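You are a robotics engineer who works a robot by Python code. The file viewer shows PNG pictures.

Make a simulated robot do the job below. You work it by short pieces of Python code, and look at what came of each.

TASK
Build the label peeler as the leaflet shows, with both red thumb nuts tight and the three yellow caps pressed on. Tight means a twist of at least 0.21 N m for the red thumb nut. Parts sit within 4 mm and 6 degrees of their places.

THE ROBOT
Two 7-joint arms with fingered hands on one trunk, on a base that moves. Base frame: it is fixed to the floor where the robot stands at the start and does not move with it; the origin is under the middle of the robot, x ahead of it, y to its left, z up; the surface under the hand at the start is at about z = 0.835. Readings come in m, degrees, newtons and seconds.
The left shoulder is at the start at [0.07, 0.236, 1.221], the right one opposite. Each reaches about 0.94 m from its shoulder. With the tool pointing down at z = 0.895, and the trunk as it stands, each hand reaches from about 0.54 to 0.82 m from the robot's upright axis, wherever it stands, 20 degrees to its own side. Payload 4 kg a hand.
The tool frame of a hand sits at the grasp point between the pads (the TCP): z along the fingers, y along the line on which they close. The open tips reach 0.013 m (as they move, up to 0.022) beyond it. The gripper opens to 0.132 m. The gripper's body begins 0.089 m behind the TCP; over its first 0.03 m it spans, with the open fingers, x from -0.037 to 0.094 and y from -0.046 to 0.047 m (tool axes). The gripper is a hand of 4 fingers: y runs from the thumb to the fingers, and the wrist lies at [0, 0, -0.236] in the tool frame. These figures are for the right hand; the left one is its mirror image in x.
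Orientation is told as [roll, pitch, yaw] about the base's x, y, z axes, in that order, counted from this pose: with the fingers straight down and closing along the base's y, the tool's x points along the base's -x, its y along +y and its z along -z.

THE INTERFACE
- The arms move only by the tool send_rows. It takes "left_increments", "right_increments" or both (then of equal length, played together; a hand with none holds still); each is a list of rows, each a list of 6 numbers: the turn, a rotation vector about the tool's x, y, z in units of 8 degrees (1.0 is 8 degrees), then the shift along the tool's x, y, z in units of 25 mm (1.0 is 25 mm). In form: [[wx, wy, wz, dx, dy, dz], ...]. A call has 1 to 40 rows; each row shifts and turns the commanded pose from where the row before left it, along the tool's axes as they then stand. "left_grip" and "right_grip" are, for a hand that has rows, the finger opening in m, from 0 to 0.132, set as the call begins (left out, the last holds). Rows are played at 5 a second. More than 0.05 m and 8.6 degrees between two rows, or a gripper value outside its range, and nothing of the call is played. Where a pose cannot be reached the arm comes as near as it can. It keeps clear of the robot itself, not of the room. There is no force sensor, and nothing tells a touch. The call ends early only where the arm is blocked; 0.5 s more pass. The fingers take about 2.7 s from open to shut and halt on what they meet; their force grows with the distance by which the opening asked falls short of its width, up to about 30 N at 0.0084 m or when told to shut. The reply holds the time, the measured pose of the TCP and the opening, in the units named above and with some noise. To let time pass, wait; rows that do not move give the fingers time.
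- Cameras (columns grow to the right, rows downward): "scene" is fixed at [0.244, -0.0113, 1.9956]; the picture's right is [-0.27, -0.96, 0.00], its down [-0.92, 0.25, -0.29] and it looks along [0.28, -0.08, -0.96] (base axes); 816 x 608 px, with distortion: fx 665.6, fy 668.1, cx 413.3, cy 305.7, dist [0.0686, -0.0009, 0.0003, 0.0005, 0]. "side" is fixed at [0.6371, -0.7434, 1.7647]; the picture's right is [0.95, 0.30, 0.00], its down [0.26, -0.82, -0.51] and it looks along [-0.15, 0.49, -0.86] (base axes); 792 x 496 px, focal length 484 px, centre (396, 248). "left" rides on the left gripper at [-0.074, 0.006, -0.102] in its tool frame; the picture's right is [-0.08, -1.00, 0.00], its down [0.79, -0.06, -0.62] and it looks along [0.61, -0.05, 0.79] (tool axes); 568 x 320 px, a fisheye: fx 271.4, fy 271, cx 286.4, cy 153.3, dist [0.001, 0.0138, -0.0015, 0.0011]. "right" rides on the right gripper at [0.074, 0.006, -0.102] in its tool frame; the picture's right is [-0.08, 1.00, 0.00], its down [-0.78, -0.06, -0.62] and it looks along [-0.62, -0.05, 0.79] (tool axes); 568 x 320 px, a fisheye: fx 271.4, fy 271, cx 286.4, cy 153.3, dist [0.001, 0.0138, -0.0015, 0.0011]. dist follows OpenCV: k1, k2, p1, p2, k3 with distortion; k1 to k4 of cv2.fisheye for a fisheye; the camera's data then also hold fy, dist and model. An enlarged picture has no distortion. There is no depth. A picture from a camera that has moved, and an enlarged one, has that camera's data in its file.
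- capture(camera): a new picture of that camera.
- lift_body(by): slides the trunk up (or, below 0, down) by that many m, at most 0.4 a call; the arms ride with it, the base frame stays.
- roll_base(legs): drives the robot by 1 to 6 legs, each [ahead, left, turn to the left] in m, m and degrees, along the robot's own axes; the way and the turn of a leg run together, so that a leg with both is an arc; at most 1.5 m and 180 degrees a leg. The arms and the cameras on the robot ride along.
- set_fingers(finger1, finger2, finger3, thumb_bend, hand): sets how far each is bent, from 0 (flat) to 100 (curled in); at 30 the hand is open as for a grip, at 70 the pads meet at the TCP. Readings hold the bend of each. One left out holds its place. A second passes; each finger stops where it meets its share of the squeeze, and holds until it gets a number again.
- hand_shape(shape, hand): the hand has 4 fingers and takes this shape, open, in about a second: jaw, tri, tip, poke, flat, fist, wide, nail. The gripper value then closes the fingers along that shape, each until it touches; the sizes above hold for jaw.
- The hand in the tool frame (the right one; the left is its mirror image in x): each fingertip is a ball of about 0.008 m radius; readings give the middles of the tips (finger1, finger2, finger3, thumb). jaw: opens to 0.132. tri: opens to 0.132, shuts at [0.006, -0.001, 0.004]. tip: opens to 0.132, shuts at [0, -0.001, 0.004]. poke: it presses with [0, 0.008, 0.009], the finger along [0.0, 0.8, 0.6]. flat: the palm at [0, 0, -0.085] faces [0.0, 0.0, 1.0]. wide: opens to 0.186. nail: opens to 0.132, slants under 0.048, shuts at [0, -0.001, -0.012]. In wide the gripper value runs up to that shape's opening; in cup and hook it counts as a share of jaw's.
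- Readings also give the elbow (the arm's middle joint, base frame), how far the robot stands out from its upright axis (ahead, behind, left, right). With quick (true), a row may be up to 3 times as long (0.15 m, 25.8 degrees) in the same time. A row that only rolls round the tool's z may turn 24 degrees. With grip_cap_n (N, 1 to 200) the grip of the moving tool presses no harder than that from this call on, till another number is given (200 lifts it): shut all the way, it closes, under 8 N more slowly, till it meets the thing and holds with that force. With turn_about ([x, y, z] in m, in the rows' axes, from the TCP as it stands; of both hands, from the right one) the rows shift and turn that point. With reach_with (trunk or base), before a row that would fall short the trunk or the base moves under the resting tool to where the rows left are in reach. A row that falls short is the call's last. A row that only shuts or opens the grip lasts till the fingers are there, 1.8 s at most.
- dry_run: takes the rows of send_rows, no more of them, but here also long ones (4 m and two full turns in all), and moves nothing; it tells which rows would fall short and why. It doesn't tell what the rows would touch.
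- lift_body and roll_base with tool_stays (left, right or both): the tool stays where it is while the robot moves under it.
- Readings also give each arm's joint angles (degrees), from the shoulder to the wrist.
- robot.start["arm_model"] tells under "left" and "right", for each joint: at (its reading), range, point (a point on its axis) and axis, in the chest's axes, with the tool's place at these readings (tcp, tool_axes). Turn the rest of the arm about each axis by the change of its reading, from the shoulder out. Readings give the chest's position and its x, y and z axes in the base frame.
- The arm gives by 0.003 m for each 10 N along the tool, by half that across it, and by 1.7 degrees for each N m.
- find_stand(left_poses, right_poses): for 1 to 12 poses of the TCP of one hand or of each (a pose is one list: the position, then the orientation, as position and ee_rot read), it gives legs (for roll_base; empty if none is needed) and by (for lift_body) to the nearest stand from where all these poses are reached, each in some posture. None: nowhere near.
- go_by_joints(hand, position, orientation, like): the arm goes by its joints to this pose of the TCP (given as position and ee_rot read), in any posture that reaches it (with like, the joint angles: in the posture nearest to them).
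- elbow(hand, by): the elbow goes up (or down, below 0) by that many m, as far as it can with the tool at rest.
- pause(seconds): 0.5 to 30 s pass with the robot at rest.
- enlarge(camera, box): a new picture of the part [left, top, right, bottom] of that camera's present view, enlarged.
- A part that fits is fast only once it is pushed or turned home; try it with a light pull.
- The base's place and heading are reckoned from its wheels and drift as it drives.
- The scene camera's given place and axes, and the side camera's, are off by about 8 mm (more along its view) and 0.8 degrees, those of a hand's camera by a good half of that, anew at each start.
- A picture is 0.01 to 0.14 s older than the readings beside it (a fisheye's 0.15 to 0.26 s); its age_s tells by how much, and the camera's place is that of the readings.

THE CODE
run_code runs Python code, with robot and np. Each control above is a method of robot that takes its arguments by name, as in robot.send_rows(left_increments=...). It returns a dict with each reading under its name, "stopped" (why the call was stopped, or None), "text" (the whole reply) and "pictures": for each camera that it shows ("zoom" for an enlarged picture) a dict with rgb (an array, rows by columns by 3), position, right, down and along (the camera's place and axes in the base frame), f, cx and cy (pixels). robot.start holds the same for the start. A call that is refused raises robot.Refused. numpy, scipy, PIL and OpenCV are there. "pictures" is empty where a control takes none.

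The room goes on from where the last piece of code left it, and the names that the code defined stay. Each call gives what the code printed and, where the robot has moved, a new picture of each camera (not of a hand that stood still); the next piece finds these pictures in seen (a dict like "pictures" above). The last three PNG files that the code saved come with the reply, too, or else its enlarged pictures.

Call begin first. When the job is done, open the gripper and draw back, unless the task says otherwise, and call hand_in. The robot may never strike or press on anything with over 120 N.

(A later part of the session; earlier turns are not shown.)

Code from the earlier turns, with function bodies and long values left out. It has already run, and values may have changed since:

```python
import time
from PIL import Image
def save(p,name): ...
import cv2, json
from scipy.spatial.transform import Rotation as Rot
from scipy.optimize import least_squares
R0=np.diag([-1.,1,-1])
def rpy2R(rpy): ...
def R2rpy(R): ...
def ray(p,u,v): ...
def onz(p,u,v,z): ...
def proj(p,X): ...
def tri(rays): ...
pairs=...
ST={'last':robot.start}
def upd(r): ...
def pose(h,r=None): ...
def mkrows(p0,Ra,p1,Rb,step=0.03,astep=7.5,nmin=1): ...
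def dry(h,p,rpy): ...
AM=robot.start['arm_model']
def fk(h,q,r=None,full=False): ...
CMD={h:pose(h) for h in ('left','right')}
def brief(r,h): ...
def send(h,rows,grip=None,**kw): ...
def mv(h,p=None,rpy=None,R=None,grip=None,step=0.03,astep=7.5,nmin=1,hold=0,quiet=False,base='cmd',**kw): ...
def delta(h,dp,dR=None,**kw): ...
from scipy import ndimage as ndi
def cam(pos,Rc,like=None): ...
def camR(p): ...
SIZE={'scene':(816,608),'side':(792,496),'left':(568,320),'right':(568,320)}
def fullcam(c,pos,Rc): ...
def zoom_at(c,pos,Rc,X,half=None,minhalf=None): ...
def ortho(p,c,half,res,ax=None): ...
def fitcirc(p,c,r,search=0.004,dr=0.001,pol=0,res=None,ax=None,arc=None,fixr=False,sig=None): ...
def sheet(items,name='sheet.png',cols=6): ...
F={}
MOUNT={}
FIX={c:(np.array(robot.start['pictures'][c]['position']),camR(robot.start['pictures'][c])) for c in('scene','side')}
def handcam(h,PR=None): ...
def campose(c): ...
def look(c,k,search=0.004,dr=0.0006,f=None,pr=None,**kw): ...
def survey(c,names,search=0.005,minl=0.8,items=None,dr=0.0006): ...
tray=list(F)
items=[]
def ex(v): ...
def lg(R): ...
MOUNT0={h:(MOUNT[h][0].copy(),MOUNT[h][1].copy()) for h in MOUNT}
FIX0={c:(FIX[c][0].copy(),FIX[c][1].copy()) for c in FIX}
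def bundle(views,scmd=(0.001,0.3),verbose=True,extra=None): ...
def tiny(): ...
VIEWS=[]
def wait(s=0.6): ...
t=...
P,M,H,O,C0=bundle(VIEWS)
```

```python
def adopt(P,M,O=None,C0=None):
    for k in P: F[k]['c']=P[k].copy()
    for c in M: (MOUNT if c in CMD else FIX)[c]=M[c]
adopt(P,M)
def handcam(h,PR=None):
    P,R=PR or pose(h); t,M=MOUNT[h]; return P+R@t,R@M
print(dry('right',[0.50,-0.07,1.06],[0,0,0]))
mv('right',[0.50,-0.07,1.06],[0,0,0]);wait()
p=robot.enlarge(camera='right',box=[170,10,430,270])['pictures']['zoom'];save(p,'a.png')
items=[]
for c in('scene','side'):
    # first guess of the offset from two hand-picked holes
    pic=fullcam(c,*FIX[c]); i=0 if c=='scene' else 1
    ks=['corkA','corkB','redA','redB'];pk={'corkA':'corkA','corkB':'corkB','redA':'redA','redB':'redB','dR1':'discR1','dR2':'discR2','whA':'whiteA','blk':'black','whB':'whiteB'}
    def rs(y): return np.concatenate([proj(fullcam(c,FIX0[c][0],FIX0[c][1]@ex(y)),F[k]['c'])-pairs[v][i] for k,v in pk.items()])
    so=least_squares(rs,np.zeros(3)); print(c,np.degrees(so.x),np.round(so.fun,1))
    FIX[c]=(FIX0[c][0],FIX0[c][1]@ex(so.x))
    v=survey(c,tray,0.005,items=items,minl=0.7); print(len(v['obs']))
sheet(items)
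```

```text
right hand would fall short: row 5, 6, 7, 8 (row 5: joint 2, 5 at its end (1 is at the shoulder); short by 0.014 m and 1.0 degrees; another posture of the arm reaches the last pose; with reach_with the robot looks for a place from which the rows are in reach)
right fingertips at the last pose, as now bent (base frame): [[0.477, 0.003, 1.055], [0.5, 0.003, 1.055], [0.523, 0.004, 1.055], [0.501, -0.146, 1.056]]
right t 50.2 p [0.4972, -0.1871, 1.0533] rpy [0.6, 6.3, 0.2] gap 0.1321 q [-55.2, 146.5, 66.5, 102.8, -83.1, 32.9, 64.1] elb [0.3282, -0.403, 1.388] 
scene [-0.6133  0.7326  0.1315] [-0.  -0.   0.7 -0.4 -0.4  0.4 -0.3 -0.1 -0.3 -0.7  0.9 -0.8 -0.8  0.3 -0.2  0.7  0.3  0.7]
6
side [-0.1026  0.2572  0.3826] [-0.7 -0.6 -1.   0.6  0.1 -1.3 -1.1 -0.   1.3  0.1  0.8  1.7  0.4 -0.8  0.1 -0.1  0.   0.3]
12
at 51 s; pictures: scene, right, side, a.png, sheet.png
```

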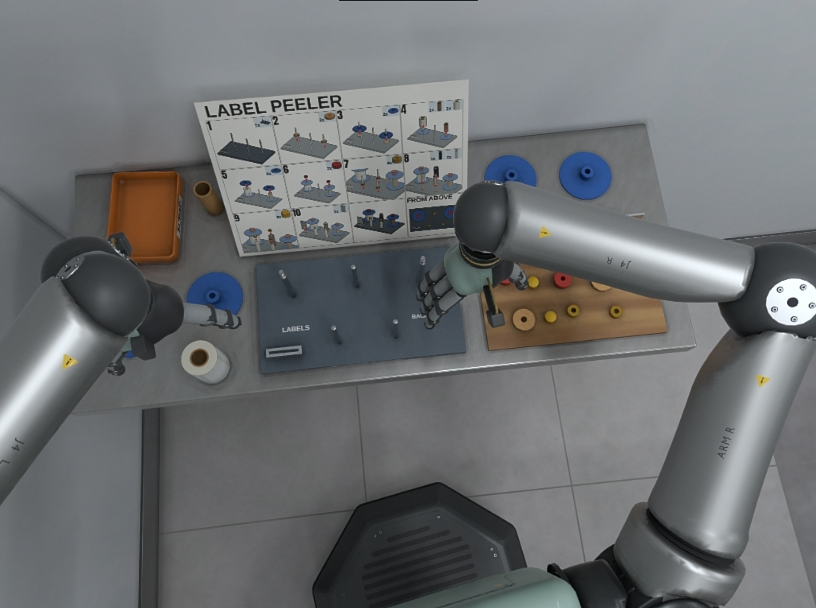

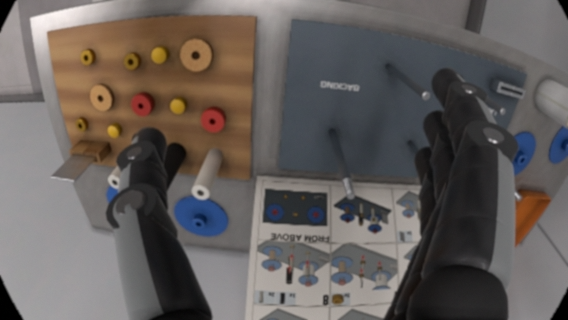

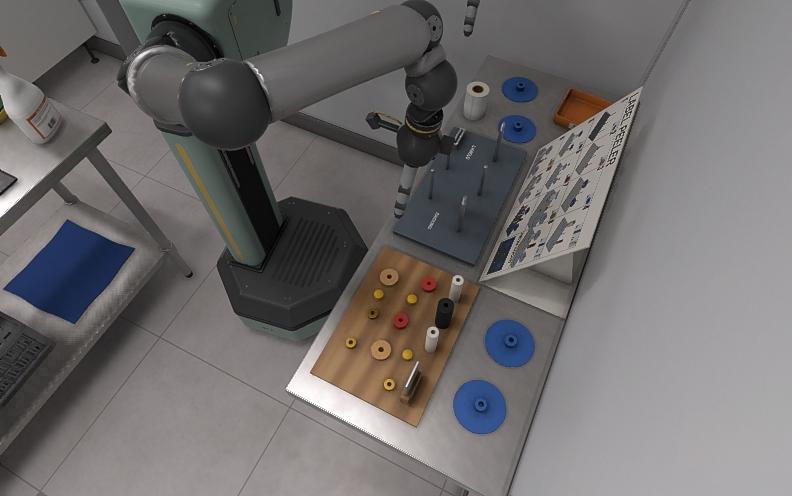

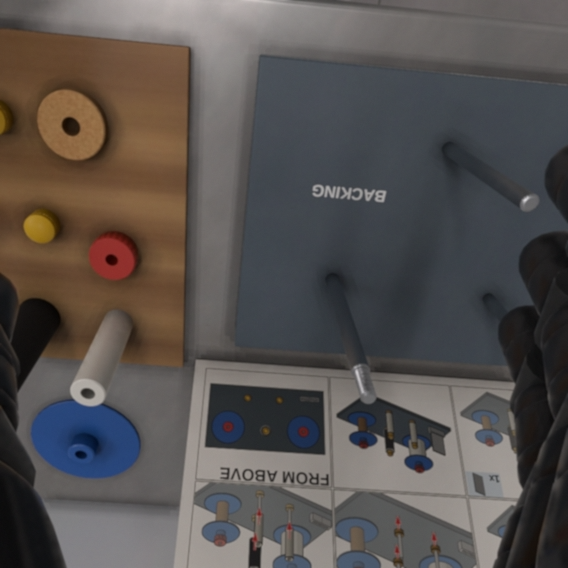

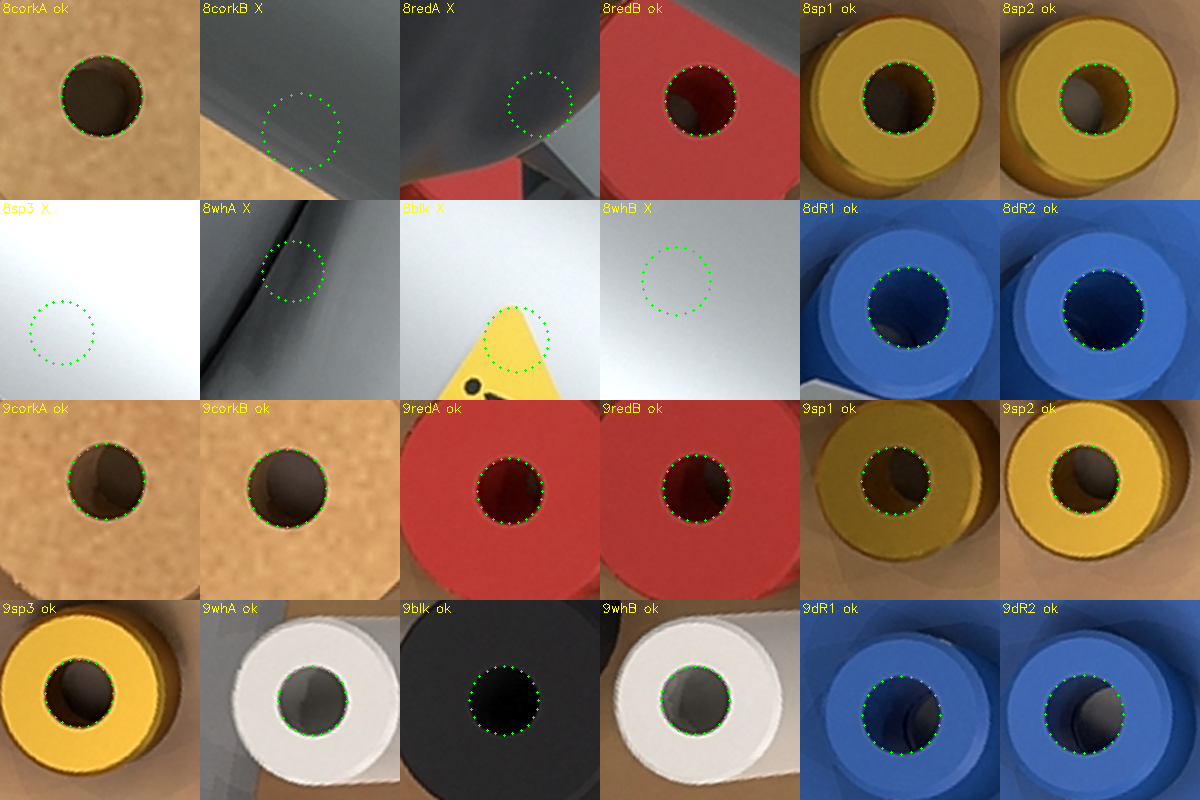

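```python
CMD['right']=pose('right'); EP={'left':0,'right':1}
def skew(a): return np.array([[0,-a[2],a[1]],[a[2],0,-a[0]],[-a[1],a[0],0]])
AX={h:[np.array(a)/np.linalg.norm(a) for a in AM[h]['axis']] for h in AM}
KK={h:[skew(a) for a in AX[h]] for h in AM}
PT={h:np.array(AM[h]['point']) for h in AM}; LIM={h:np.array(AM[h]['range']) for h in AM}
def fkc(h,q):
    R=np.eye(3);t=np.zeros(3);pts=[];axs=[]
    for i in range(7):
        pts.append(R@PT[h][i]+t);axs.append(R@AX[h][i])
        th=np.radians(q[i]-AM[h]['at'][i]);K=KK[h][i];Rj=np.eye(3)+np.sin(th)*K+(1-np.cos(th))*K@K
        t=t+R@(PT[h][i]-Rj@PT[h][i]);R=R@Rj
    P=R@np.array(AM[h]['tcp'])+t
    return P,R@np.array(AM[h]['tool_axes']).T,np.array(pts),np.array(axs)
def ikc(h,p,R,q0,it=60):
    q=np.array(q0,float);lo,hi=LIM[h].T;mid=(lo+hi)/2;half=(hi-lo)/2
    for k in range(it):
        P,Rq,pts,axs=fkc(h,q)
        E=R@Rq.T; w=0.5*np.array([E[2,1]-E[1,2],E[0,2]-E[2,0],E[1,0]-E[0,1]])
        if np.trace(E)<1: w=lg(E)
        e=np.r_[p-P,0.3*w]
        J=np.vstack([np.cross(axs,P-pts).T,0.3*axs.T])
        Ji=J.T@np.linalg.inv(J@J.T+1e-4*np.eye(6))
        u=(q-mid)/half; g=-np.sign(u)*np.abs(u)**5*0.15*(k<it-8)
        dq=Ji@e+(np.eye(7)-Ji@J)@g
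        dq*=min(1,0.4/np.abs(dq).max())
        q=np.clip(q+np.degrees(dq),lo,hi)
    m=np.minimum(q-lo,hi-q)
    return q,np.linalg.norm(e),m.min(),pts[3]
def best_ik(h,p,rpy,stand=(0,0,0),dz=0,n=6,seed=None):
    Rz=ex([0,0,np.radians(stand[2])]); c=np.array([stand[0]+0.003,stand[1],1.221+dz])
    pc=Rz.T@(np.array(p)-c);Rc=Rz.T@rpy2R(rpy); rs=np.random.RandomState(0); out=[]
    seeds=[[-40,135,30,100,-70,30,50],[60,40,-60,80,0,-60,0],[40,60,-30,90,-40,0,0],[134,0,-112,90,-68,44,-90],[90,60,-90,80,-50,30,0]]+[rs.uniform(*LIM[h].T) for i in range(n)]
    for s in (seeds if seed is None else [seed]):
        q,e,m,el=ikc(h,pc,Rc,s)
        if e<0.001: out.append((round(m,1),np.round(q).astype(int).tolist(),np.round(Rz@el+c,2).tolist()))
    return sorted(out,reverse=True)
for h in AM: print(h,np.linalg.norm(PT[h][3]-PT[h][1]),np.linalg.norm(PT[h][4]-PT[h][3]),np.linalg.norm(PT[h][5]-PT[h][4]))
for dz in(0,0.12,0.22):
  for p in([0.48,-0.3,0.85],[0.66,0.07,1.05],[0.55,-0.1,1.05]):
    o=best_ik('right',p,[0,0,0],dz=dz); print(dz,p); seen_=set()
    for a in o:
        k=tuple(np.array(a[1])//25)
        if k not in seen_: print('   ',a); seen_.add(k)
```

```text
left 0.3488611901602126 0.28190377791012305 0.07843532367498716
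right 0.34880293863441003 0.28192859024937506 0.07849012676763871
0 [0.48, -0.3, 0.85]
    (np.float64(19.2), [109, 51, -127, 110, -65, 4, 56], [0.3, -0.49, 1.28])
    (np.float64(10.5), [98, 54, -113, 109, -73, 0, 54], [0.3, -0.5, 1.24])
    (np.float64(7.3), [-58, 140, 30, 112, -47, 10, 62], [0.32, -0.45, 1.35])
0 [0.66, 0.07, 1.05]
0 [0.55, -0.1, 1.05]
    (np.float64(13.4), [126, 18, -120, 93, -71, 34, 72], [0.35, -0.31, 1.41])
0.12 [0.48, -0.3, 0.85]
    (np.float64(16.4), [75, 52, -102, 97, -68, -12, 44], [0.3, -0.49, 1.27])
    (np.float64(15.1), [73, 52, -99, 97, -69, -13, 44], [0.3, -0.49, 1.27])
0.12 [0.66, 0.07, 1.05]
0.12 [0.55, -0.1, 1.05]
    (np.float64(14.9), [110, 20, -117, 93, -69, 18, 72], [0.39, -0.32, 1.45])
0.22 [0.48, -0.3, 0.85]
    (np.float64(23.0), [57, 46, -92, 82, -61, -18, 32], [0.29, -0.46, 1.3])
    (np.float64(16.0), [46, 45, -73, 80, -68, -26, 26], [0.27, -0.46, 1.26])
0.22 [0.66, 0.07, 1.05]
    (np.float64(3.2), [64, -20, -11, 22, -48, -87, -20], [0.38, -0.11, 1.33])
0.22 [0.55, -0.1, 1.05]
    (np.float64(15.4), [95, 20, -113, 88, -69, 6, 68], [0.41, -0.32, 1.46])
at 51 s; pictures: none, as the robot has not moved
```

```python
seedR=[100,40,-120,100,-65,10,56]; seedL=[100,40,-120,100,-65,10,-56]
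def margin(h,p,yaw,stand,dz):
    s=list(seedR if h=='right' else seedL)
    o=best_ik(h,p,[0,0,yaw],stand,dz,n=0,seed=s)
    if not o: return -1
    q=np.array(o[0][1]); lo,hi=LIM[h].T; m=np.minimum(q-lo,hi-q); m[3]=min(hi[3]-q[3],q[3]-25)
    return int(m[:6].min())
needR={'corkA':(.485,-.297,.85),'sp2':(.456,-.46,.85),'dR1':(.761,-.362,.85),'dR2':(.729,-.503,.85),'PLlo':(.665,.08,.86),'PLhi':(.665,.08,1.03),'PRlo':(.615,-.17,.86),'PRhi':(.615,-.17,1.03),'P1lo':(.55,0,.86),'P1hi':(.55,0,1.06),'P2hi':(.53,-.1,1.06),'slot':(.54,.1,.92)}
needL={'dL1':(.69,.22,.85),'dL2':(.67,.37,.85),'roll':(.56,.24,.9),'core':(.86,.2,.9),'PLlo':(.665,.08,.86),'PLhi':(.665,.08,1.08),'PRlo':(.615,-.17,.92),'PRhi':(.615,-.17,1.08)}
print(list(needR),list(needL))
for st in [(0.1,-0.02,-10),(0.1,-0.02,0),(0.14,-0.02,-10),(0.14,0.03,-10),(0.12,0.03,0),(0.17,0,-10)]:
    for dz in(0.05,0.15):
        print(st,dz,[margin('right',p,0,st,dz) for p in needR.values()],[margin('left',p,0,st,dz) for p in needL.values()])
```

```text
['corkA', 'sp2', 'dR1', 'dR2', 'PLlo', 'PLhi', 'PRlo', 'PRhi', 'P1lo', 'P1hi', 'P2hi', 'slot'] ['dL1', 'dL2', 'roll', 'core', 'PLlo', 'PLhi', 'PRlo', 'PRhi']
(0.1, -0.02, -10) 0.05 [14, 11, 0, -2, -1, -1, 16, 16, 16, 19, 19, 1] [15, 14, 8, 2, 16, 11, 16, 17]
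(0.1, -0.02, -10) 0.15 [18, 21, -1, -1, -1, -1, 17, 16, 14, 17, 19, 0] [23, 26, 16, -1, 20, 13, 15, 17]
(0.1, -0.02, 0) 0.05 [11, 12, 12, 12, 8, 10, 15, 13, 17, 19, 16, 13] [18, 18, 12, -1, 17, 15, 4, 4]
(0.1, -0.02, 0) 0.15 [18, 26, -1, -4, 1, 10, 17, 15, 16, 18, 17, 13] [24, 27, 17, -1, 20, 16, 1, 4]
(0.14, -0.02, -10) 0.05 [13, 10, 13, 12, -1, -1, 17, 16, 17, 20, 19, 2] [14, 12, 6, 17, 15, 11, 17, 19]
(0.14, -0.02, -10) 0.15 [17, 22, -1, -3, -1, -1, 17, 17, 14, 18, 19, 2] [22, 25, 15, 13, 19, 13, 16, 18]
(0.14, 0.03, -10) 0.05 [12, 11, 12, 1, 7, 8, 16, 15, 17, 20, 17, 10] [15, 13, 9, 16, 16, 13, 11, 11]
(0.14, 0.03, -10) 0.15 [18, 23, -3, -1, 3, 7, 17, 16, 16, 19, 18, 10] [21, 24, 15, 11, 19, 15, 10, 11]
(0.12, 0.03, 0) 0.05 [10, 14, 12, 10, 15, 16, 15, 11, 17, 18, 14, 18] [17, 16, 13, -1, 17, 16, -1, -1]
(0.12, 0.03, 0) 0.15 [20, 30, 4, -5, 14, 15, 17, 13, 17, 18, 15, 16] [22, 25, 17, -1, 19, 17, -1, -1]
(0.17, 0, -10) 0.05 [12, 11, 13, 13, 4, 6, 16, 16, 17, 21, 18, 6] [14, 12, 6, 15, 16, 12, 17, 18]
(0.17, 0, -10) 0.15 [17, 24, 16, 5, 2, 5, 17, 16, 15, 20, 19, 5] [21, 25, 15, 22, 18, 14, 16, 17]
at 51 s; pictures: none, as the robot has not moved
```

```python
for st in [(0.16,0.01,-3),(0.17,0.0,-2),(0.16,0.02,-5),(0.18,0.02,-5)]:
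    for dz in(0.08,0.13):
        print(st,dz,[margin('right',p,0,st,dz) for p in needR.values()],[margin('left',p,0,st,dz) for p in needL.values()])
def mv(h,p=None,rpy=None,R=None,grip=None,step=0.03,astep=7.5,nmin=1,hold=0,quiet=False,check=True,**kw):
    p0,Ra=CMD[h]
    p1=p0.copy() if p is None else np.array(p,float)
    Rb=R if R is not None else (Ra if rpy is None else rpy2R(rpy))
    rows=mkrows(p0,Ra,p1,Rb,step,astep,nmin)+[[0.]*6]*hold
    if check and (np.linalg.norm(p1-p0)>0.01 or np.linalg.norm(lg(Ra.T@Rb))>0.05):
        t=robot.dry_run(**{h+'_increments':rows if len(rows)<=40 else mkrows(p0,Ra,p1,Rb,0.04,8,20)})['text']
        if not t.startswith('every'): raise RuntimeError(t)
    for i in range(0,len(rows),40):
        r=send(h,rows[i:i+40],grip,**kw); ST['text']=r['text']
        if r['stopped'] or 'short' in r['text']: break
    CMD[h]=(p1,Rb)
    if r['stopped'] or 'short' in r['text']:
        CMD[h]=pose(h); EP[h]+=1; brief(r,h); raise RuntimeError('STOPPED '+str(r['stopped'])+' | '+' / '.join(l for l in r['text'].split('\n') if not l.startswith(('left_','right_','chest','trunk','robot','stands'))))
    if not quiet: brief(r,h)
    return r
r=upd(robot.lift_body(by=0.10)); print(r['text'])
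CMD={h:pose(h) for h in CMD}
mv('right',[0.45,-0.40,1.2],[0,0,0])
```

```text
(0.16, 0.01, -3) 0.08 [12, 19, 15, 14, 14, 16, 16, 14, 17, 20, 13, 14] [17, 17, 12, 18, 17, 16, 5, 7]
(0.16, 0.01, -3) 0.13 [17, 27, 17, 18, 13, 16, 17, 14, 16, 19, 14, 14] [20, 22, 14, 11, 18, 16, 5, 6]
(0.17, 0.0, -2) 0.08 [12, 21, 15, 14, 14, 16, 16, 14, 17, 20, 11, 13] [17, 17, 11, 19, 17, 16, 6, 7]
(0.17, 0.0, -2) 0.13 [17, 28, 17, 18, 14, 16, 17, 14, 16, 20, 12, 13] [20, 22, 14, 15, 18, 16, 6, 7]
(0.16, 0.02, -5) 0.08 [13, 18, 14, 14, 13, 15, 16, 14, 17, 20, 14, 14] [17, 16, 11, 19, 17, 15, 6, 7]
(0.16, 0.02, -5) 0.13 [17, 25, 17, 11, 13, 15, 17, 14, 16, 20, 15, 14] [20, 21, 14, 15, 18, 16, 6, 7]
(0.18, 0.02, -5) 0.08 [12, 20, 15, 14, 15, 16, 16, 14, 17, 20, 10, 13] [16, 16, 11, 18, 17, 16, 7, 8]
(0.18, 0.02, -5) 0.13 [17, 27, 17, 18, 14, 16, 17, 14, 16, 20, 11, 13] [19, 21, 13, 20, 18, 16, 6, 8]
t: 52.6
left_position: [0.5202, 0.2207, 1.2513]
left_ee_rot: [0.0, 0.2, 0.1]
left_finger_gap: 0.1319
left_shape: jaw
left_bend: [30.0, 30.0, 30.0, 30.0]
left_fingertips: [[-0.0225, 0.0736, 0.0052], [-0.0001, 0.0739, 0.0054], [0.0232, 0.0739, 0.0054], [0.0001, -0.0757, 0.0044]]
left_joint angles: [146.6, 28.5, -131.7, 98.5, -75.4, 45.6, -122.5]
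left_elbow: [0.2578, 0.3821, 1.5719]
right_position: [0.4976, -0.1871, 1.1531]
right_ee_rot: [0.7, 6.5, 0.4]
right_finger_gap: 0.1321
right_shape: jaw
right_bend: [30.0, 30.0, 30.0, 30.0]
right_fingertips: [[0.0238, 0.0742, 0.0061], [0.0009, 0.0742, 0.005], [-0.0228, 0.0742, 0.005], [0.0005, -0.0754, 0.0043]]
right_joint angles: [-55.4, 146.4, 67.0, 102.4, -83.8, 32.9, 63.6]
right_elbow: [0.3267, -0.4053, 1.482]
trunk travel left (down, up): [-0.8, 0.14]
robot x, y, heading: [0.002, -0.0043, 0.1]
stands out: [0.621, 0.288, 0.463, 0.482]
chest position: [0.0051, -0.0012, 1.3189]
chest axes: [[1.0, 0.0, -0.0039], [0.0, 1.0, 0.0], [0.0039, 0.0, 1.0]]
right t 55.3 p [0.4487, -0.4008, 1.2004] rpy [0.0, -0.5, 0.0] gap 0.1321 q [-14.6, 132.2, 20.4, 112.3, -72.2, 37.0, 41.8] elb [0.1614, -0.4867, 1.5469]
at 55 s; pictures: scene, right, left, side
```

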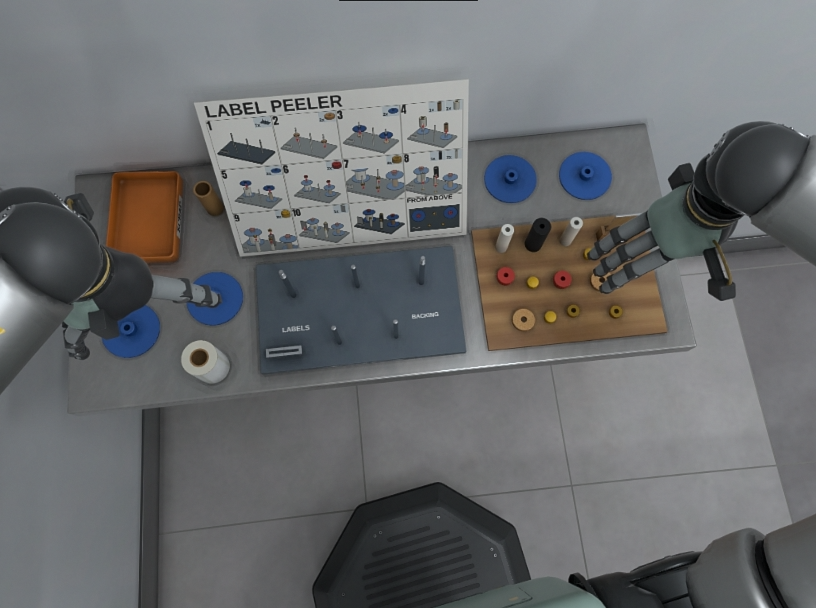

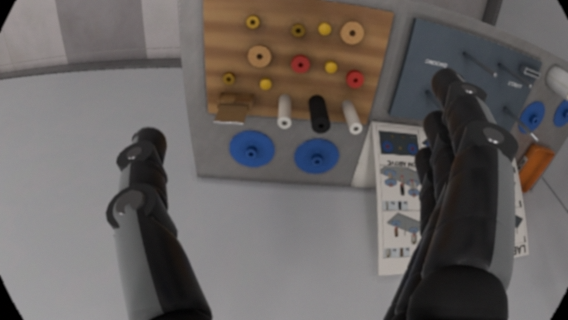

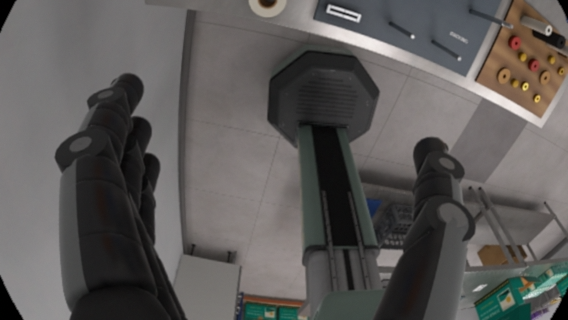

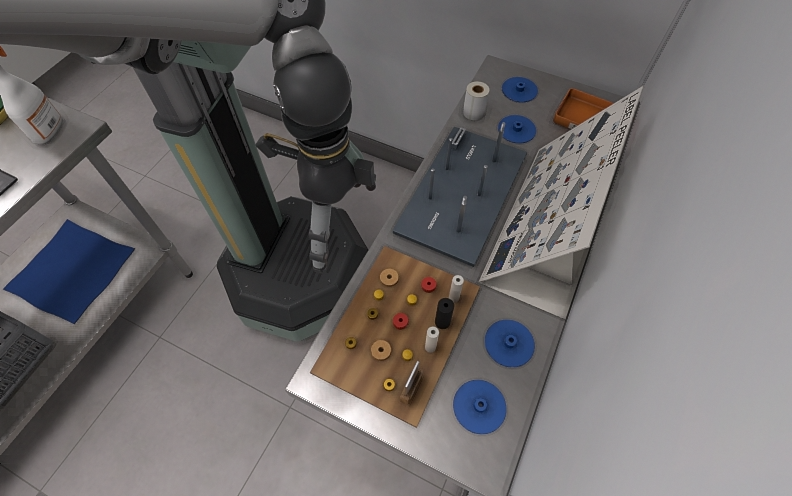

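```python
o=best_ik('right',[0.45,-0.40,1.2],[0,0,0],dz=0.1,n=0,seed=seedR); print(o)
r=upd(robot.go_by_joints(hand='right',position=[0.45,-0.40,1.2],orientation=[0,0,0],like=[float(x) for x in o[0][1]])); brief(r,'right')
r=upd(robot.roll_base(legs=[[0.17,0.01,-4]])); print(r['text'])
CMD={h:pose(h) for h in CMD}
```

```text
[]
Traceback (most recent call last):
  File "code19", line 3, in <module>
    r=upd(robot.go_by_joints(hand='right',position=[0.45,-0.40,1.2],orientation=[0,0,0],like=[float(x) for x in o[0][1]])); brief(r,'right')
                                                                                                                ~^^^
IndexError: list index out of range
at 55 s; pictures: none, as the robot has not moved
```

```python
for p in([0.45,-0.40,1.2],[0.45,-0.35,1.15],[0.48,-0.3,1.15],[0.48,-0.3,1.2]):
    print(p,ikc('right',np.array(p)-[0.004,0,1.319],R0,seedR,150)[:3],best_ik('right',p,[0,0,0],dz=0.1)[:4])
```

```text
[0.45, -0.4, 1.2] (array([ 156.5668,   54.6493, -145.6474,  108.7472,  -84.    ,   32.4102,   37.888 ]), np.float64(0.00525074338313817), np.float64(0.0)) [(np.float64(10.6), [-15, 136, 16, 111, -66, 39, 42], [0.16, -0.47, 1.56]), (np.float64(10.6), [-15, 136, 16, 111, -66, 39, 42], [0.16, -0.47, 1.56]), (np.float64(8.5), [148, -14, 128, 113, 49, 44, 85], [0.27, -0.17, 1.6])]
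[0.45, -0.35, 1.15] (array([ 141.727 ,   57.7829, -130.7572,  115.5226,  -84.    ,   25.0684,   49.4756]), np.float64(0.00236291697609182), np.float64(0.0)) [(np.float64(12.7), [-23, 134, 24, 118, -63, 32, 54], [0.19, -0.47, 1.54]), (np.float64(12.7), [-23, 134, 24, 118, -63, 32, 54], [0.19, -0.47, 1.54]), (np.float64(5.4), [147, 55, -139, 116, -79, 27, 50], [0.21, -0.51, 1.49])]
[0.48, -0.3, 1.15] (array([ 135.3982,   49.5166, -125.6376,  111.7966,  -80.852 ,   26.3706,   55.3547]), np.float64(9.7251784052668e-17), np.float64(3.1479945024493645)) [(np.float64(7.9), [-32, 139, 34, 114, -63, 32, 60], [0.24, -0.45, 1.54]), (np.float64(7.9), [-32, 139, 34, 114, -63, 32, 60], [0.24, -0.45, 1.54]), (np.float64(3.2), [135, 50, -126, 112, -81, 26, 55], [0.25, -0.48, 1.48]), (np.float64(3.2), [135, 50, -126, 112, -81, 26, 55], [0.25, -0.48, 1.48])]
[0.48, -0.3, 1.2] (array([ 143.0238,   46.2201, -128.7366,  108.9716,  -82.4642,   33.3567,   52.7003]), np.float64(2.008358580872322e-16), np.float64(1.5358359111096007)) [(np.float64(5.6), [-27, 141, 34, 111, -66, 39, 57], [0.22, -0.44, 1.56]), (np.float64(5.6), [-27, 141, 34, 111, -67, 39, 57], [0.22, -0.44, 1.56]), (np.float64(5.4), [-26, 142, 34, 111, -66, 39, 57], [0.22, -0.44, 1.56]), (np.float64(1.6), [143, 46, -129, 109, -82, 33, 53], [0.24, -0.47, 1.52])]
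at 55 s; pictures: none, as the robot has not moved
```

```python
r=upd(robot.roll_base(legs=[[0.17,0.01,-4]])); print(r['text'])
CMD={h:pose(h) for h in CMD}
STAND=tuple(r['robot x, y, heading'])
print(best_ik('right',[0.64,-0.28,1.13],[0,0,0],STAND,dz=0.1)[:5])
```

```text
t: 57.5
left_position: [0.7022, 0.1888, 1.2504]
left_ee_rot: [0.1, 0.2, -4.0]
left_finger_gap: 0.1319
left_shape: jaw
left_bend: [30.0, 30.0, 30.0, 30.0]
left_fingertips: [[-0.0225, 0.0736, 0.0052], [-0.0001, 0.0739, 0.0054], [0.0232, 0.0739, 0.0054], [0.0001, -0.0757, 0.0044]]
left_joint angles: [146.4, 28.6, -131.7, 98.7, -75.2, 45.4, -122.2]
left_elbow: [0.4548, 0.3673, 1.5735]
right_position: [0.5885, -0.4252, 1.1993]
right_ee_rot: [0.1, -0.4, -4.0]
right_finger_gap: 0.1321
right_shape: jaw
right_bend: [30.0, 30.0, 30.0, 30.0]
right_fingertips: [[0.0238, 0.0742, 0.0061], [0.0009, 0.0742, 0.005], [-0.0228, 0.0742, 0.005], [0.0005, -0.0754, 0.0043]]
right_joint angles: [-14.6, 132.2, 20.4, 112.4, -72.3, 37.0, 41.9]
right_elbow: [0.2925, -0.4895, 1.5473]
trunk travel left (down, up): [-0.8, 0.14]
robot x, y, heading: [0.1677, 0.0077, -4.1]
stands out: [0.622, 0.288, 0.462, 0.571]
chest position: [0.1721, 0.0039, 1.3218]
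chest axes: [[0.9976, -0.0696, -0.0039], [0.0696, 0.9976, 0.0006], [0.0039, -0.0009, 1.0]]
[(np.float64(7.1), [130, 44, -123, 111, -77, 25, 58], [0.42, -0.47, 1.48]), (np.float64(7.1), [130, 44, -123, 111, -77, 25, 58], [0.42, -0.47, 1.48]), (np.float64(7.1), [130, 44, -123, 111, -77, 25, 58], [0.42, -0.47, 1.48]), (np.float64(4.2), [-39, 143, 41, 113, -62, 30, 62], [0.41, -0.44, 1.53]), (np.float64(4.2), [-39, 143, 41, 113, -62, 30, 62], [0.41, -0.44, 1.53])]
at 58 s; pictures: scene, right, left, side
```

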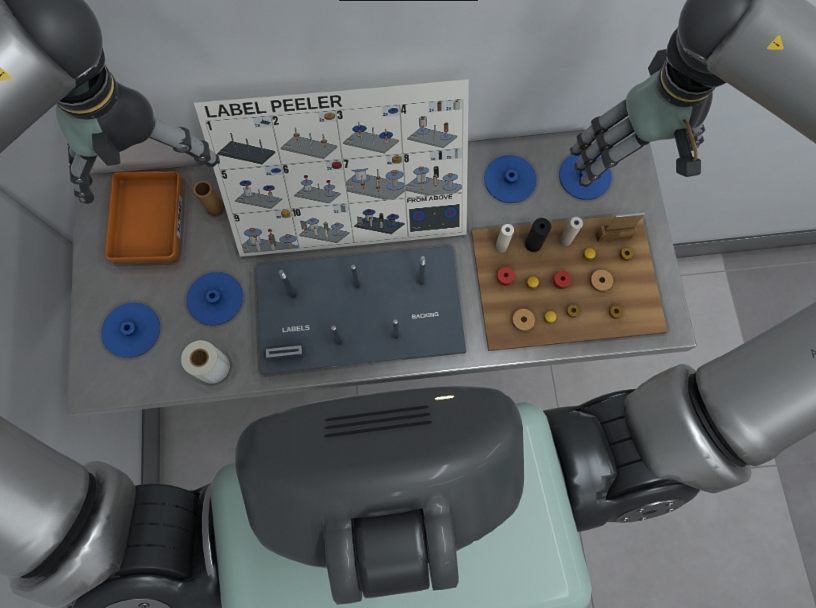

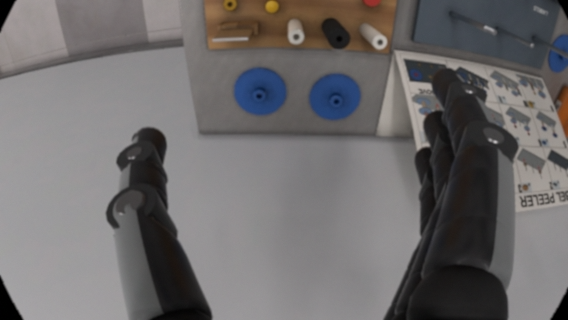

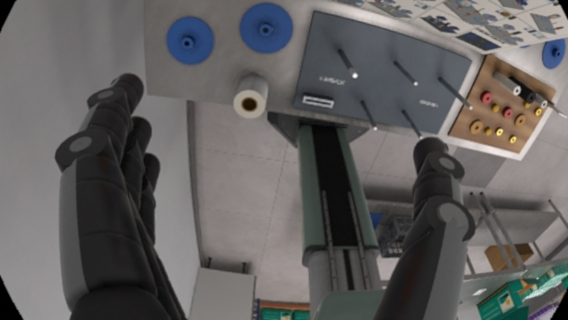

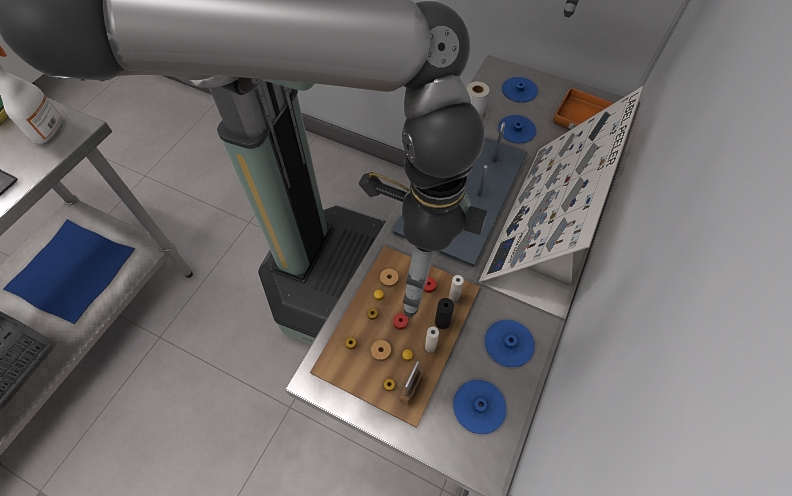

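```python
Sc=lambda: fullcam('scene',*FIX['scene']); Sd=lambda: fullcam('side',*FIX['side'])
print('leaf TR',tri([ray(Sc(),468,80),ray(Sd(),591,248)]),'TL',tri([ray(Sc(),194,103),ray(Sd(),643,87)]),'BR',tri([ray(Sc(),467,236),ray(Sd(),481,279)]))
def world_fk(h,q):
    r=ST['last'];C=np.array(r['chest axes']).T;c=np.array(r['chest position']);P,R,pts,_=fkc(h,q);return C@P+c,C@R,pts@C.T+c
for p in([0.56,-0.36,1.10],[0.58,-0.33,1.12],[0.55,-0.42,1.10]):
    o=[a for a in best_ik('right',p,[0,0,-4],STAND,dz=0.1) if a[1][0]>60 and a[1][2]<0]
    print(p,o[:1])
    if o:
        q0=np.array(ST['last']['right_joint angles']);q1=np.array(o[0][1])
        for s in np.linspace(0,1,6): P,R,pts=world_fk('right',q0+(q1-q0)*s);print('  ',P,pts[3])
```

```text
leaf TR (array([ 0.8223, -0.2733,  1.0949]), [0.0002, 0.0002]) TL (array([0.8895, 0.1408, 1.0943]), [0.0023, 0.0023]) BR (array([ 0.6709, -0.2464,  0.846 ]), [0.0044, 0.0044])
[0.56, -0.36, 1.1] [(np.float64(1.1), [135, 63, -127, 124, -83, 18, 56], [0.34, -0.54, 1.43])]
   [ 0.5832 -0.4231  1.2029] [ 0.2937 -0.4887  1.5488]
   [ 0.5195 -0.5001  1.1784] [ 0.188  -0.5396  1.4859]
   [ 0.508  -0.4664  1.112 ] [ 0.1672 -0.5715  1.3882]
   [ 0.5346 -0.3806  1.0749] [ 0.2248 -0.5821  1.3277]
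   [ 0.5547 -0.3266  1.0734] [ 0.3053 -0.5711  1.3473]
   [ 0.5646 -0.3625  1.1027] [ 0.3416 -0.5404  1.4367]
[0.58, -0.33, 1.12] [(np.float64(4.3), [136, 56, -127, 122, -80, 22, 60], [0.36, -0.51, 1.46])]
   [ 0.5832 -0.4231  1.2029] [ 0.2937 -0.4887  1.5488]
   [ 0.5246 -0.4927  1.1757] [ 0.1892 -0.5435  1.4785]
   [ 0.5231 -0.4459  1.1119] [ 0.1784 -0.5752  1.3763]
   [ 0.5537 -0.3477  1.0835] [ 0.2495 -0.5811  1.3218]
   [ 0.5713 -0.2897  1.0874] [ 0.3363 -0.561   1.3574]
   [ 0.5825 -0.3334  1.1204] [ 0.3655 -0.5178  1.4642]
[0.55, -0.42, 1.1] []
at 58 s; pictures: none, as the robot has not moved
```

```python
VIEWS=[v for v in VIEWS if v['cam']!='scene']
for v in VIEWS: v['old']=True
items=[]
v=survey('scene',tray,0.004,minl=0.7); print(len(v['obs']))
r=upd(robot.go_by_joints(hand='right',position=[0.58,-0.33,1.12],orientation=[0,0,-4],like=[136,56,-127,122,-80,22,60])); brief(r,'right')
CMD['right']=(np.array([0.58,-0.33,1.12]),rpy2R([0,0,-4]));EP['right']+=1;EP['left']+=1
mv('right',[0.54,-0.08,1.06],[0,0,-4]);wait()
p=robot.enlarge(camera='right',box=[170,10,430,270])['pictures']['zoom'];save(p,'a.png')
```

```text
11
right t 63.8 p [0.5809, -0.3298, 1.1204] rpy [0.0, 0.1, -4.1] gap 0.1321 q [136.9, 56.0, -126.9, 123.6, -79.8, 22.3, 61.4] elb [0.3624, -0.5183, 1.4661] 
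right t 66.5 p [0.5427, -0.0805, 1.0597] rpy [-0.1, 0.1, -4.1] gap 0.1321 q [121.0, 19.7, -112.1, 128.3, -63.6, 16.2, 106.8] elb [0.51, -0.3421, 1.4843]
at 67 s; pictures: scene, right, side, a.png
```

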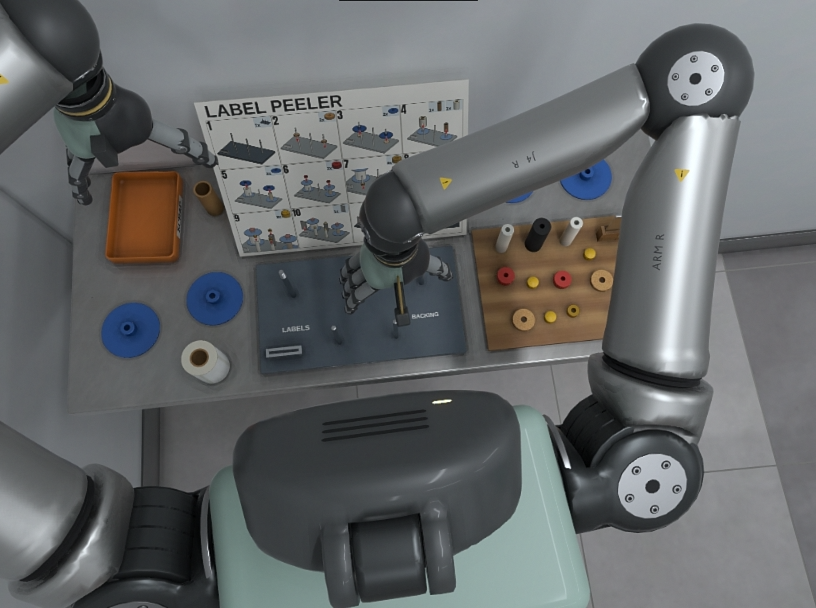

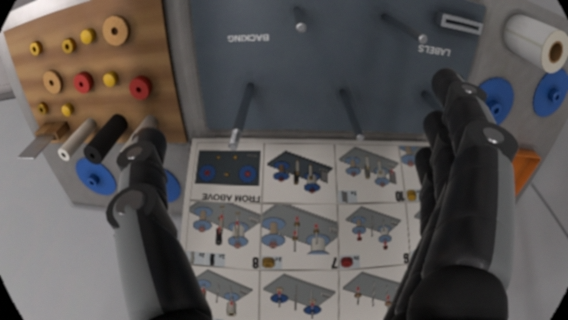

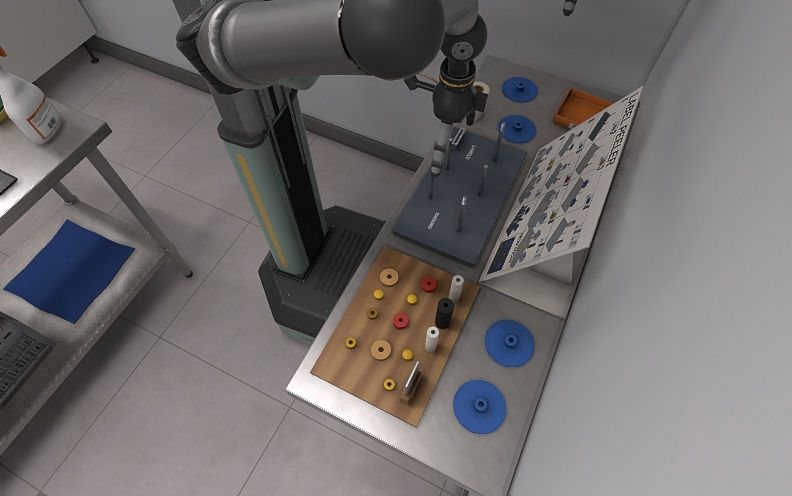

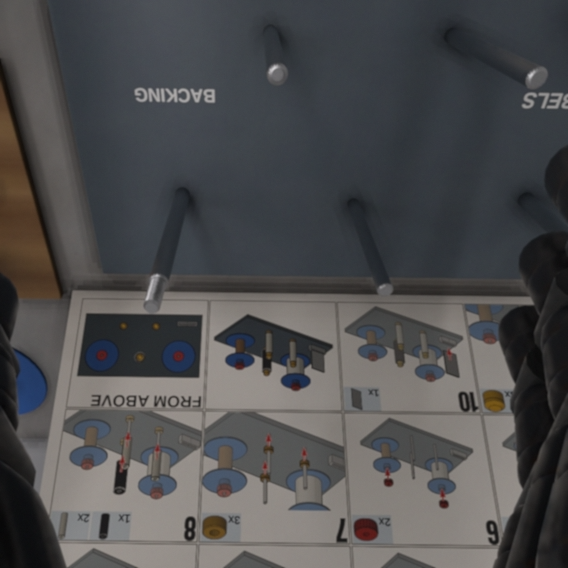

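```python
pc=fullcam('right',*handcam('right'))
G={}
for k,(a,b) in {'PR':((233,144),(464,198)),'PM':((360,137),(485,166)),'P2':((301,27),(433,171))}.items():
    G[k],e=tri([ray(pc,*a),ray(Sd(),*b)]);print(k,G[k],e)
ims=[]
for u,v in[(234,138),(360,133),(301,25),(422,38)]:
    z=robot.enlarge(camera='right',box=[u-24,v-24,u+24,v+24])['pictures']['zoom'];print(z['f'],z['rgb'].shape);ims.append(cv2.resize(z['rgb'],(400,400)))
Image.fromarray(np.vstack([np.hstack(ims[:2]),np.hstack(ims[2:])])).save('a.png')
```

```text
PR [ 0.5999 -0.1417  0.9725] [0.0009, 0.0009]
PM [ 0.6236 -0.0268  0.9508] [0.0016, 0.0016]
P2 [ 0.5166 -0.0693  0.9436] [0.0007, 0.0007]
2118.9 (568, 568, 3)
2118.9 (568, 568, 3)
2118.9 (568, 568, 3)
1986.4 (568, 568, 3)
at 67 s; pictures: a.png
```

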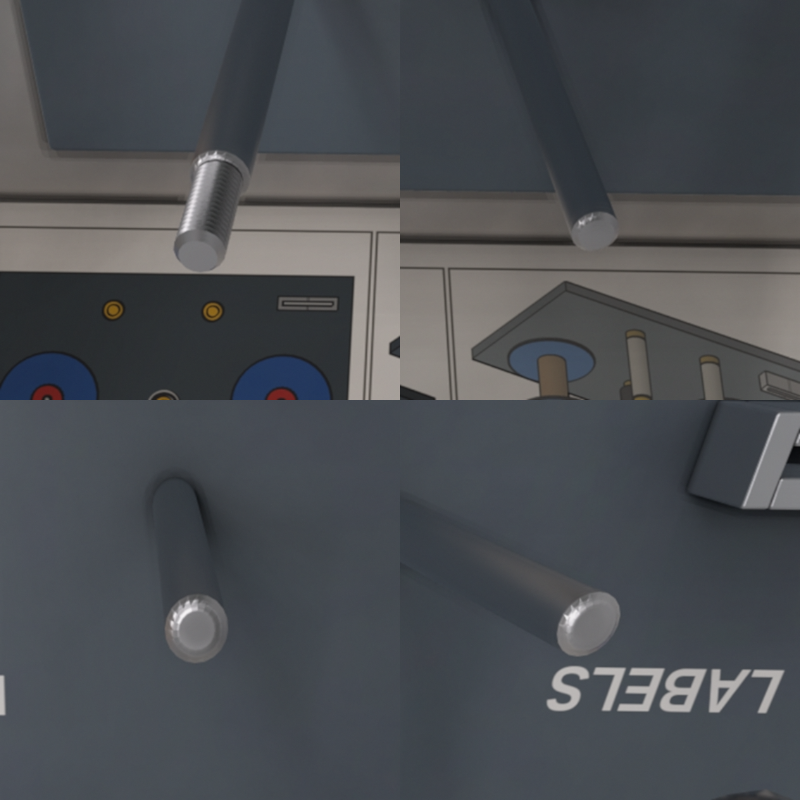

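```python
TR=np.array([0.8223,-0.2733,1.0949]);TL=np.array([0.8895,0.1408,1.0943]);BR=np.array([0.6709,-0.2464,0.846])
e1=(TR-TL);e1/=np.linalg.norm(e1);e2=BR-TR;e2-=e1*(e2@e1);e2/=np.linalg.norm(e2)
AXL=np.stack([e1,e2,np.cross(e1,e2)],1)
RES=0.0003;HALF=0.0105
def prep(im):
    g=np.log(im.mean(-1).clip(0,255)+20).astype(np.float32)
    return ndi.gaussian_filter(g,1.6)-ndi.gaussian_filter(g,9)
def tiles(c,boxes=None):
    W,H=SIZE[c]
    boxes=boxes or [[x,y,x+200,y+170] for y in(0,150) for x in(20,184,348)]
    return [robot.enlarge(camera=c,box=b)['pictures']['zoom'] for b in boxes]
def inside(p,X,m):
    if (X-p['position'])@p['along']<0.02: return False
    u,v=proj(p,X);h,w=p['rgb'].shape[:2]; mm=m*p['f']/((X-p['position'])@p['along']); return mm<u<w-mm and mm<v<h-mm
LM={}
def addlm(name,pic,X,ax):
    im,n=ortho(pic,X,HALF+0.006,RES,ax); k=int(HALF/RES); T=prep(im)[n-k:n+k+1,n-k:n+k+1]
    LM[name]=dict(T=T,ax=ax,rgb=im[n-k:n+k+1,n-k:n+k+1]); F[name]=dict(c=np.array(X))
def matchlm(pic,name,search):
    L=LM[name];X=F[name]['c'];im,n=ortho(pic,X,HALF+search+0.003,RES,L['ax'])
    g=prep(im)[10:-10,10:-10]; r=cv2.matchTemplate(g,L['T'],cv2.TM_CCOEFF_NORMED)
    j,i=np.unravel_index(r.argmax(),r.shape)
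    if not(0<i<r.shape[1]-1 and 0<j<r.shape[0]-1): return None
    w=r[j-1:j+2,i-1:i+2]; gq=np.array([w[1,2]-w[1,0],w[2,1]-w[0,1]])/2
    Hq=np.array([[w[1,2]+w[1,0]-2*w[1,1],(w[2,2]+w[0,0]-w[0,2]-w[2,0])/4],[0,w[2,1]+w[0,1]-2*w[1,1]]]);Hq[1,0]=Hq[0,1]
    if np.linalg.eigvalsh(Hq).max()>-1e-4: return None
    o=np.array([i,j])-np.clip(np.linalg.solve(Hq,gq),-1,1)-(r.shape[0]-1)/2
    C=X+L['ax'][:,:2]@o*RES; d=camR(pic).T@(C-pic['position'])
    return dict(c=C,d=d/np.linalg.norm(d),ncc=float(r.max()),dist=np.linalg.norm(d))
def lmobs(c,pr=None,search=0.005,T=None,th=0.8,names=None):
    pos,Rc=pr or campose(c); T=[cam(pos,Rc,t) for t in (T or tiles(c))]; obs={}
    for k in (names or LM):
        X=F[k]['c']; v=(X-pos)/np.linalg.norm(X-pos)
        if abs(v@LM[k]['ax'][:,2])<0.3: continue
        cand=[t for t in T if inside(t,X,HALF*1.3+search)]
        if not cand: continue
        f=matchlm(max(cand,key=lambda t:t['f']),k,search)
        if f and f['ncc']>th: obs[k]=f
    return obs
# reference patches from the scene camera where it sees them, else from the hand camera
t=time.time(); T=tiles('right'); print(time.time()-t,[x['f'] for x in T])
big=fullcam('right',*handcam('right')); big['rgb']=robot.capture(camera='right')['pictures']['right']['rgb']
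im,n=ortho(big,(TL+BR)/2,0.23,0.0006,AXL); Image.fromarray(im.clip(0,255).astype(np.uint8)).save('a.png')
```

```text
10.362566471099854 [381.2, 652.8, 393.9, 262.7, 637.7, 378.0]
at 67 s; pictures: a.png
```

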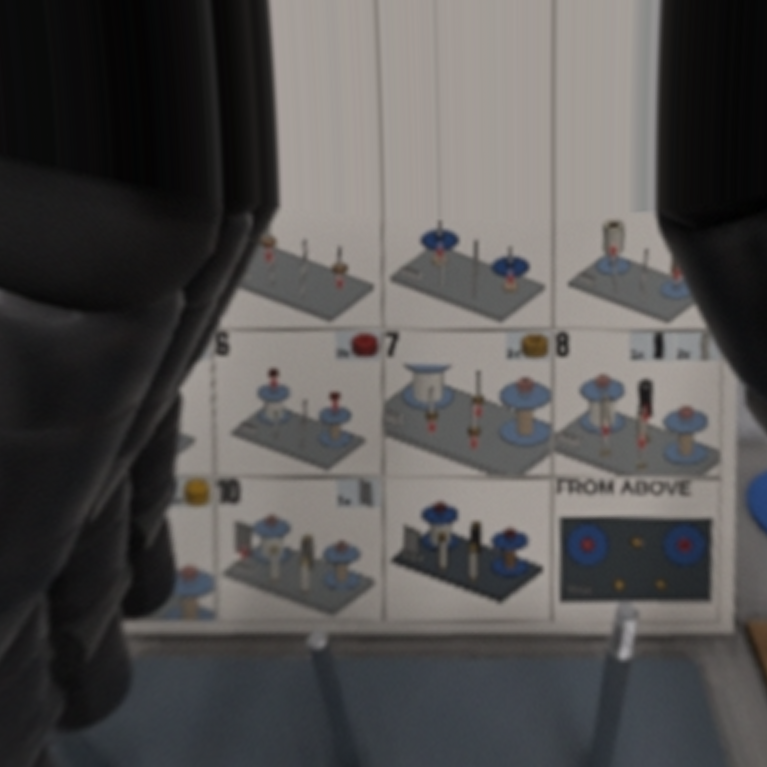

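```python
mv('right',[0.55,-0.40,1.05],[0,0,-4]);wait()
def ztiles(c,boxes): return [cam(*FIX[c],robot.enlarge(camera=c,box=b)['pictures']['zoom']) for b in boxes]
SB=[[195,95,345,207],[325,80,475,192],[205,160,355,272],[325,150,475,262],[245,255,395,382],[340,240,480,365]]
TS=ztiles('scene',SB)
cnt=0;LM.clear()
cen=(TL+BR)/2
for t in TS[:4]:
    im,n=ortho(t,cen,0.23,0.0006,AXL); g=prep(im)
    ev=cv2.cornerMinEigenVal(g,21,3)
    pts=cv2.goodFeaturesToTrack(g,200,0.05,30,blockSize=21)[:,0]
    for u,v in pts:
        X=cen+AXL[:,:2]@((np.array([u,v])-n)*0.0006); a,b=(X-TR)@e1,(X-TR)@e2
        if not(-0.40<a<-0.015 and 0.05<b<0.275): continue
        if not inside(t,X,0.02): continue
        if any(np.linalg.norm(F[k]['c']-X)<0.03 for k in LM): continue
        addlm(f'L{cnt}',t,X,AXL);cnt+=1
zp=0.847
for k,(u,v) in {'tL1':(288,329.5),'tL2':(304,328),'tB1':(418,316),'tB2':(433,314.5),'cFL':(261,373),'cFR':(465,352),'cBL':(256.5,263.5),'cBR':(452.5,246)}.items():
    X=onz(Sc(),u,v,zp); t=[t for t in TS[2:] if inside(t,X,0.012)]
    if t: addlm(k,t[-1],X,np.eye(3))
    else: print('no',k)
print(len(LM))
sheet([(k,cv2.resize((L['rgb']*1.3).clip(0,255).astype(np.uint8),(200,200))) for k,L in LM.items()],'s.png',cols=12)
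Image.open('s.png').resize((1200,100*((len(LM)+11)//12))).save('s.png')
```

```text
right t 70.3 p [0.5516, -0.4015, 1.051] rpy [0.0, 0.1, -4.0] gap 0.1321 q [134.5, 69.5, -134.5, 123.9, -80.4, 10.6, 49.5] elb [0.3161, -0.5581, 1.4046] 
48
at 71 s; pictures: scene, right, side, s.png
```

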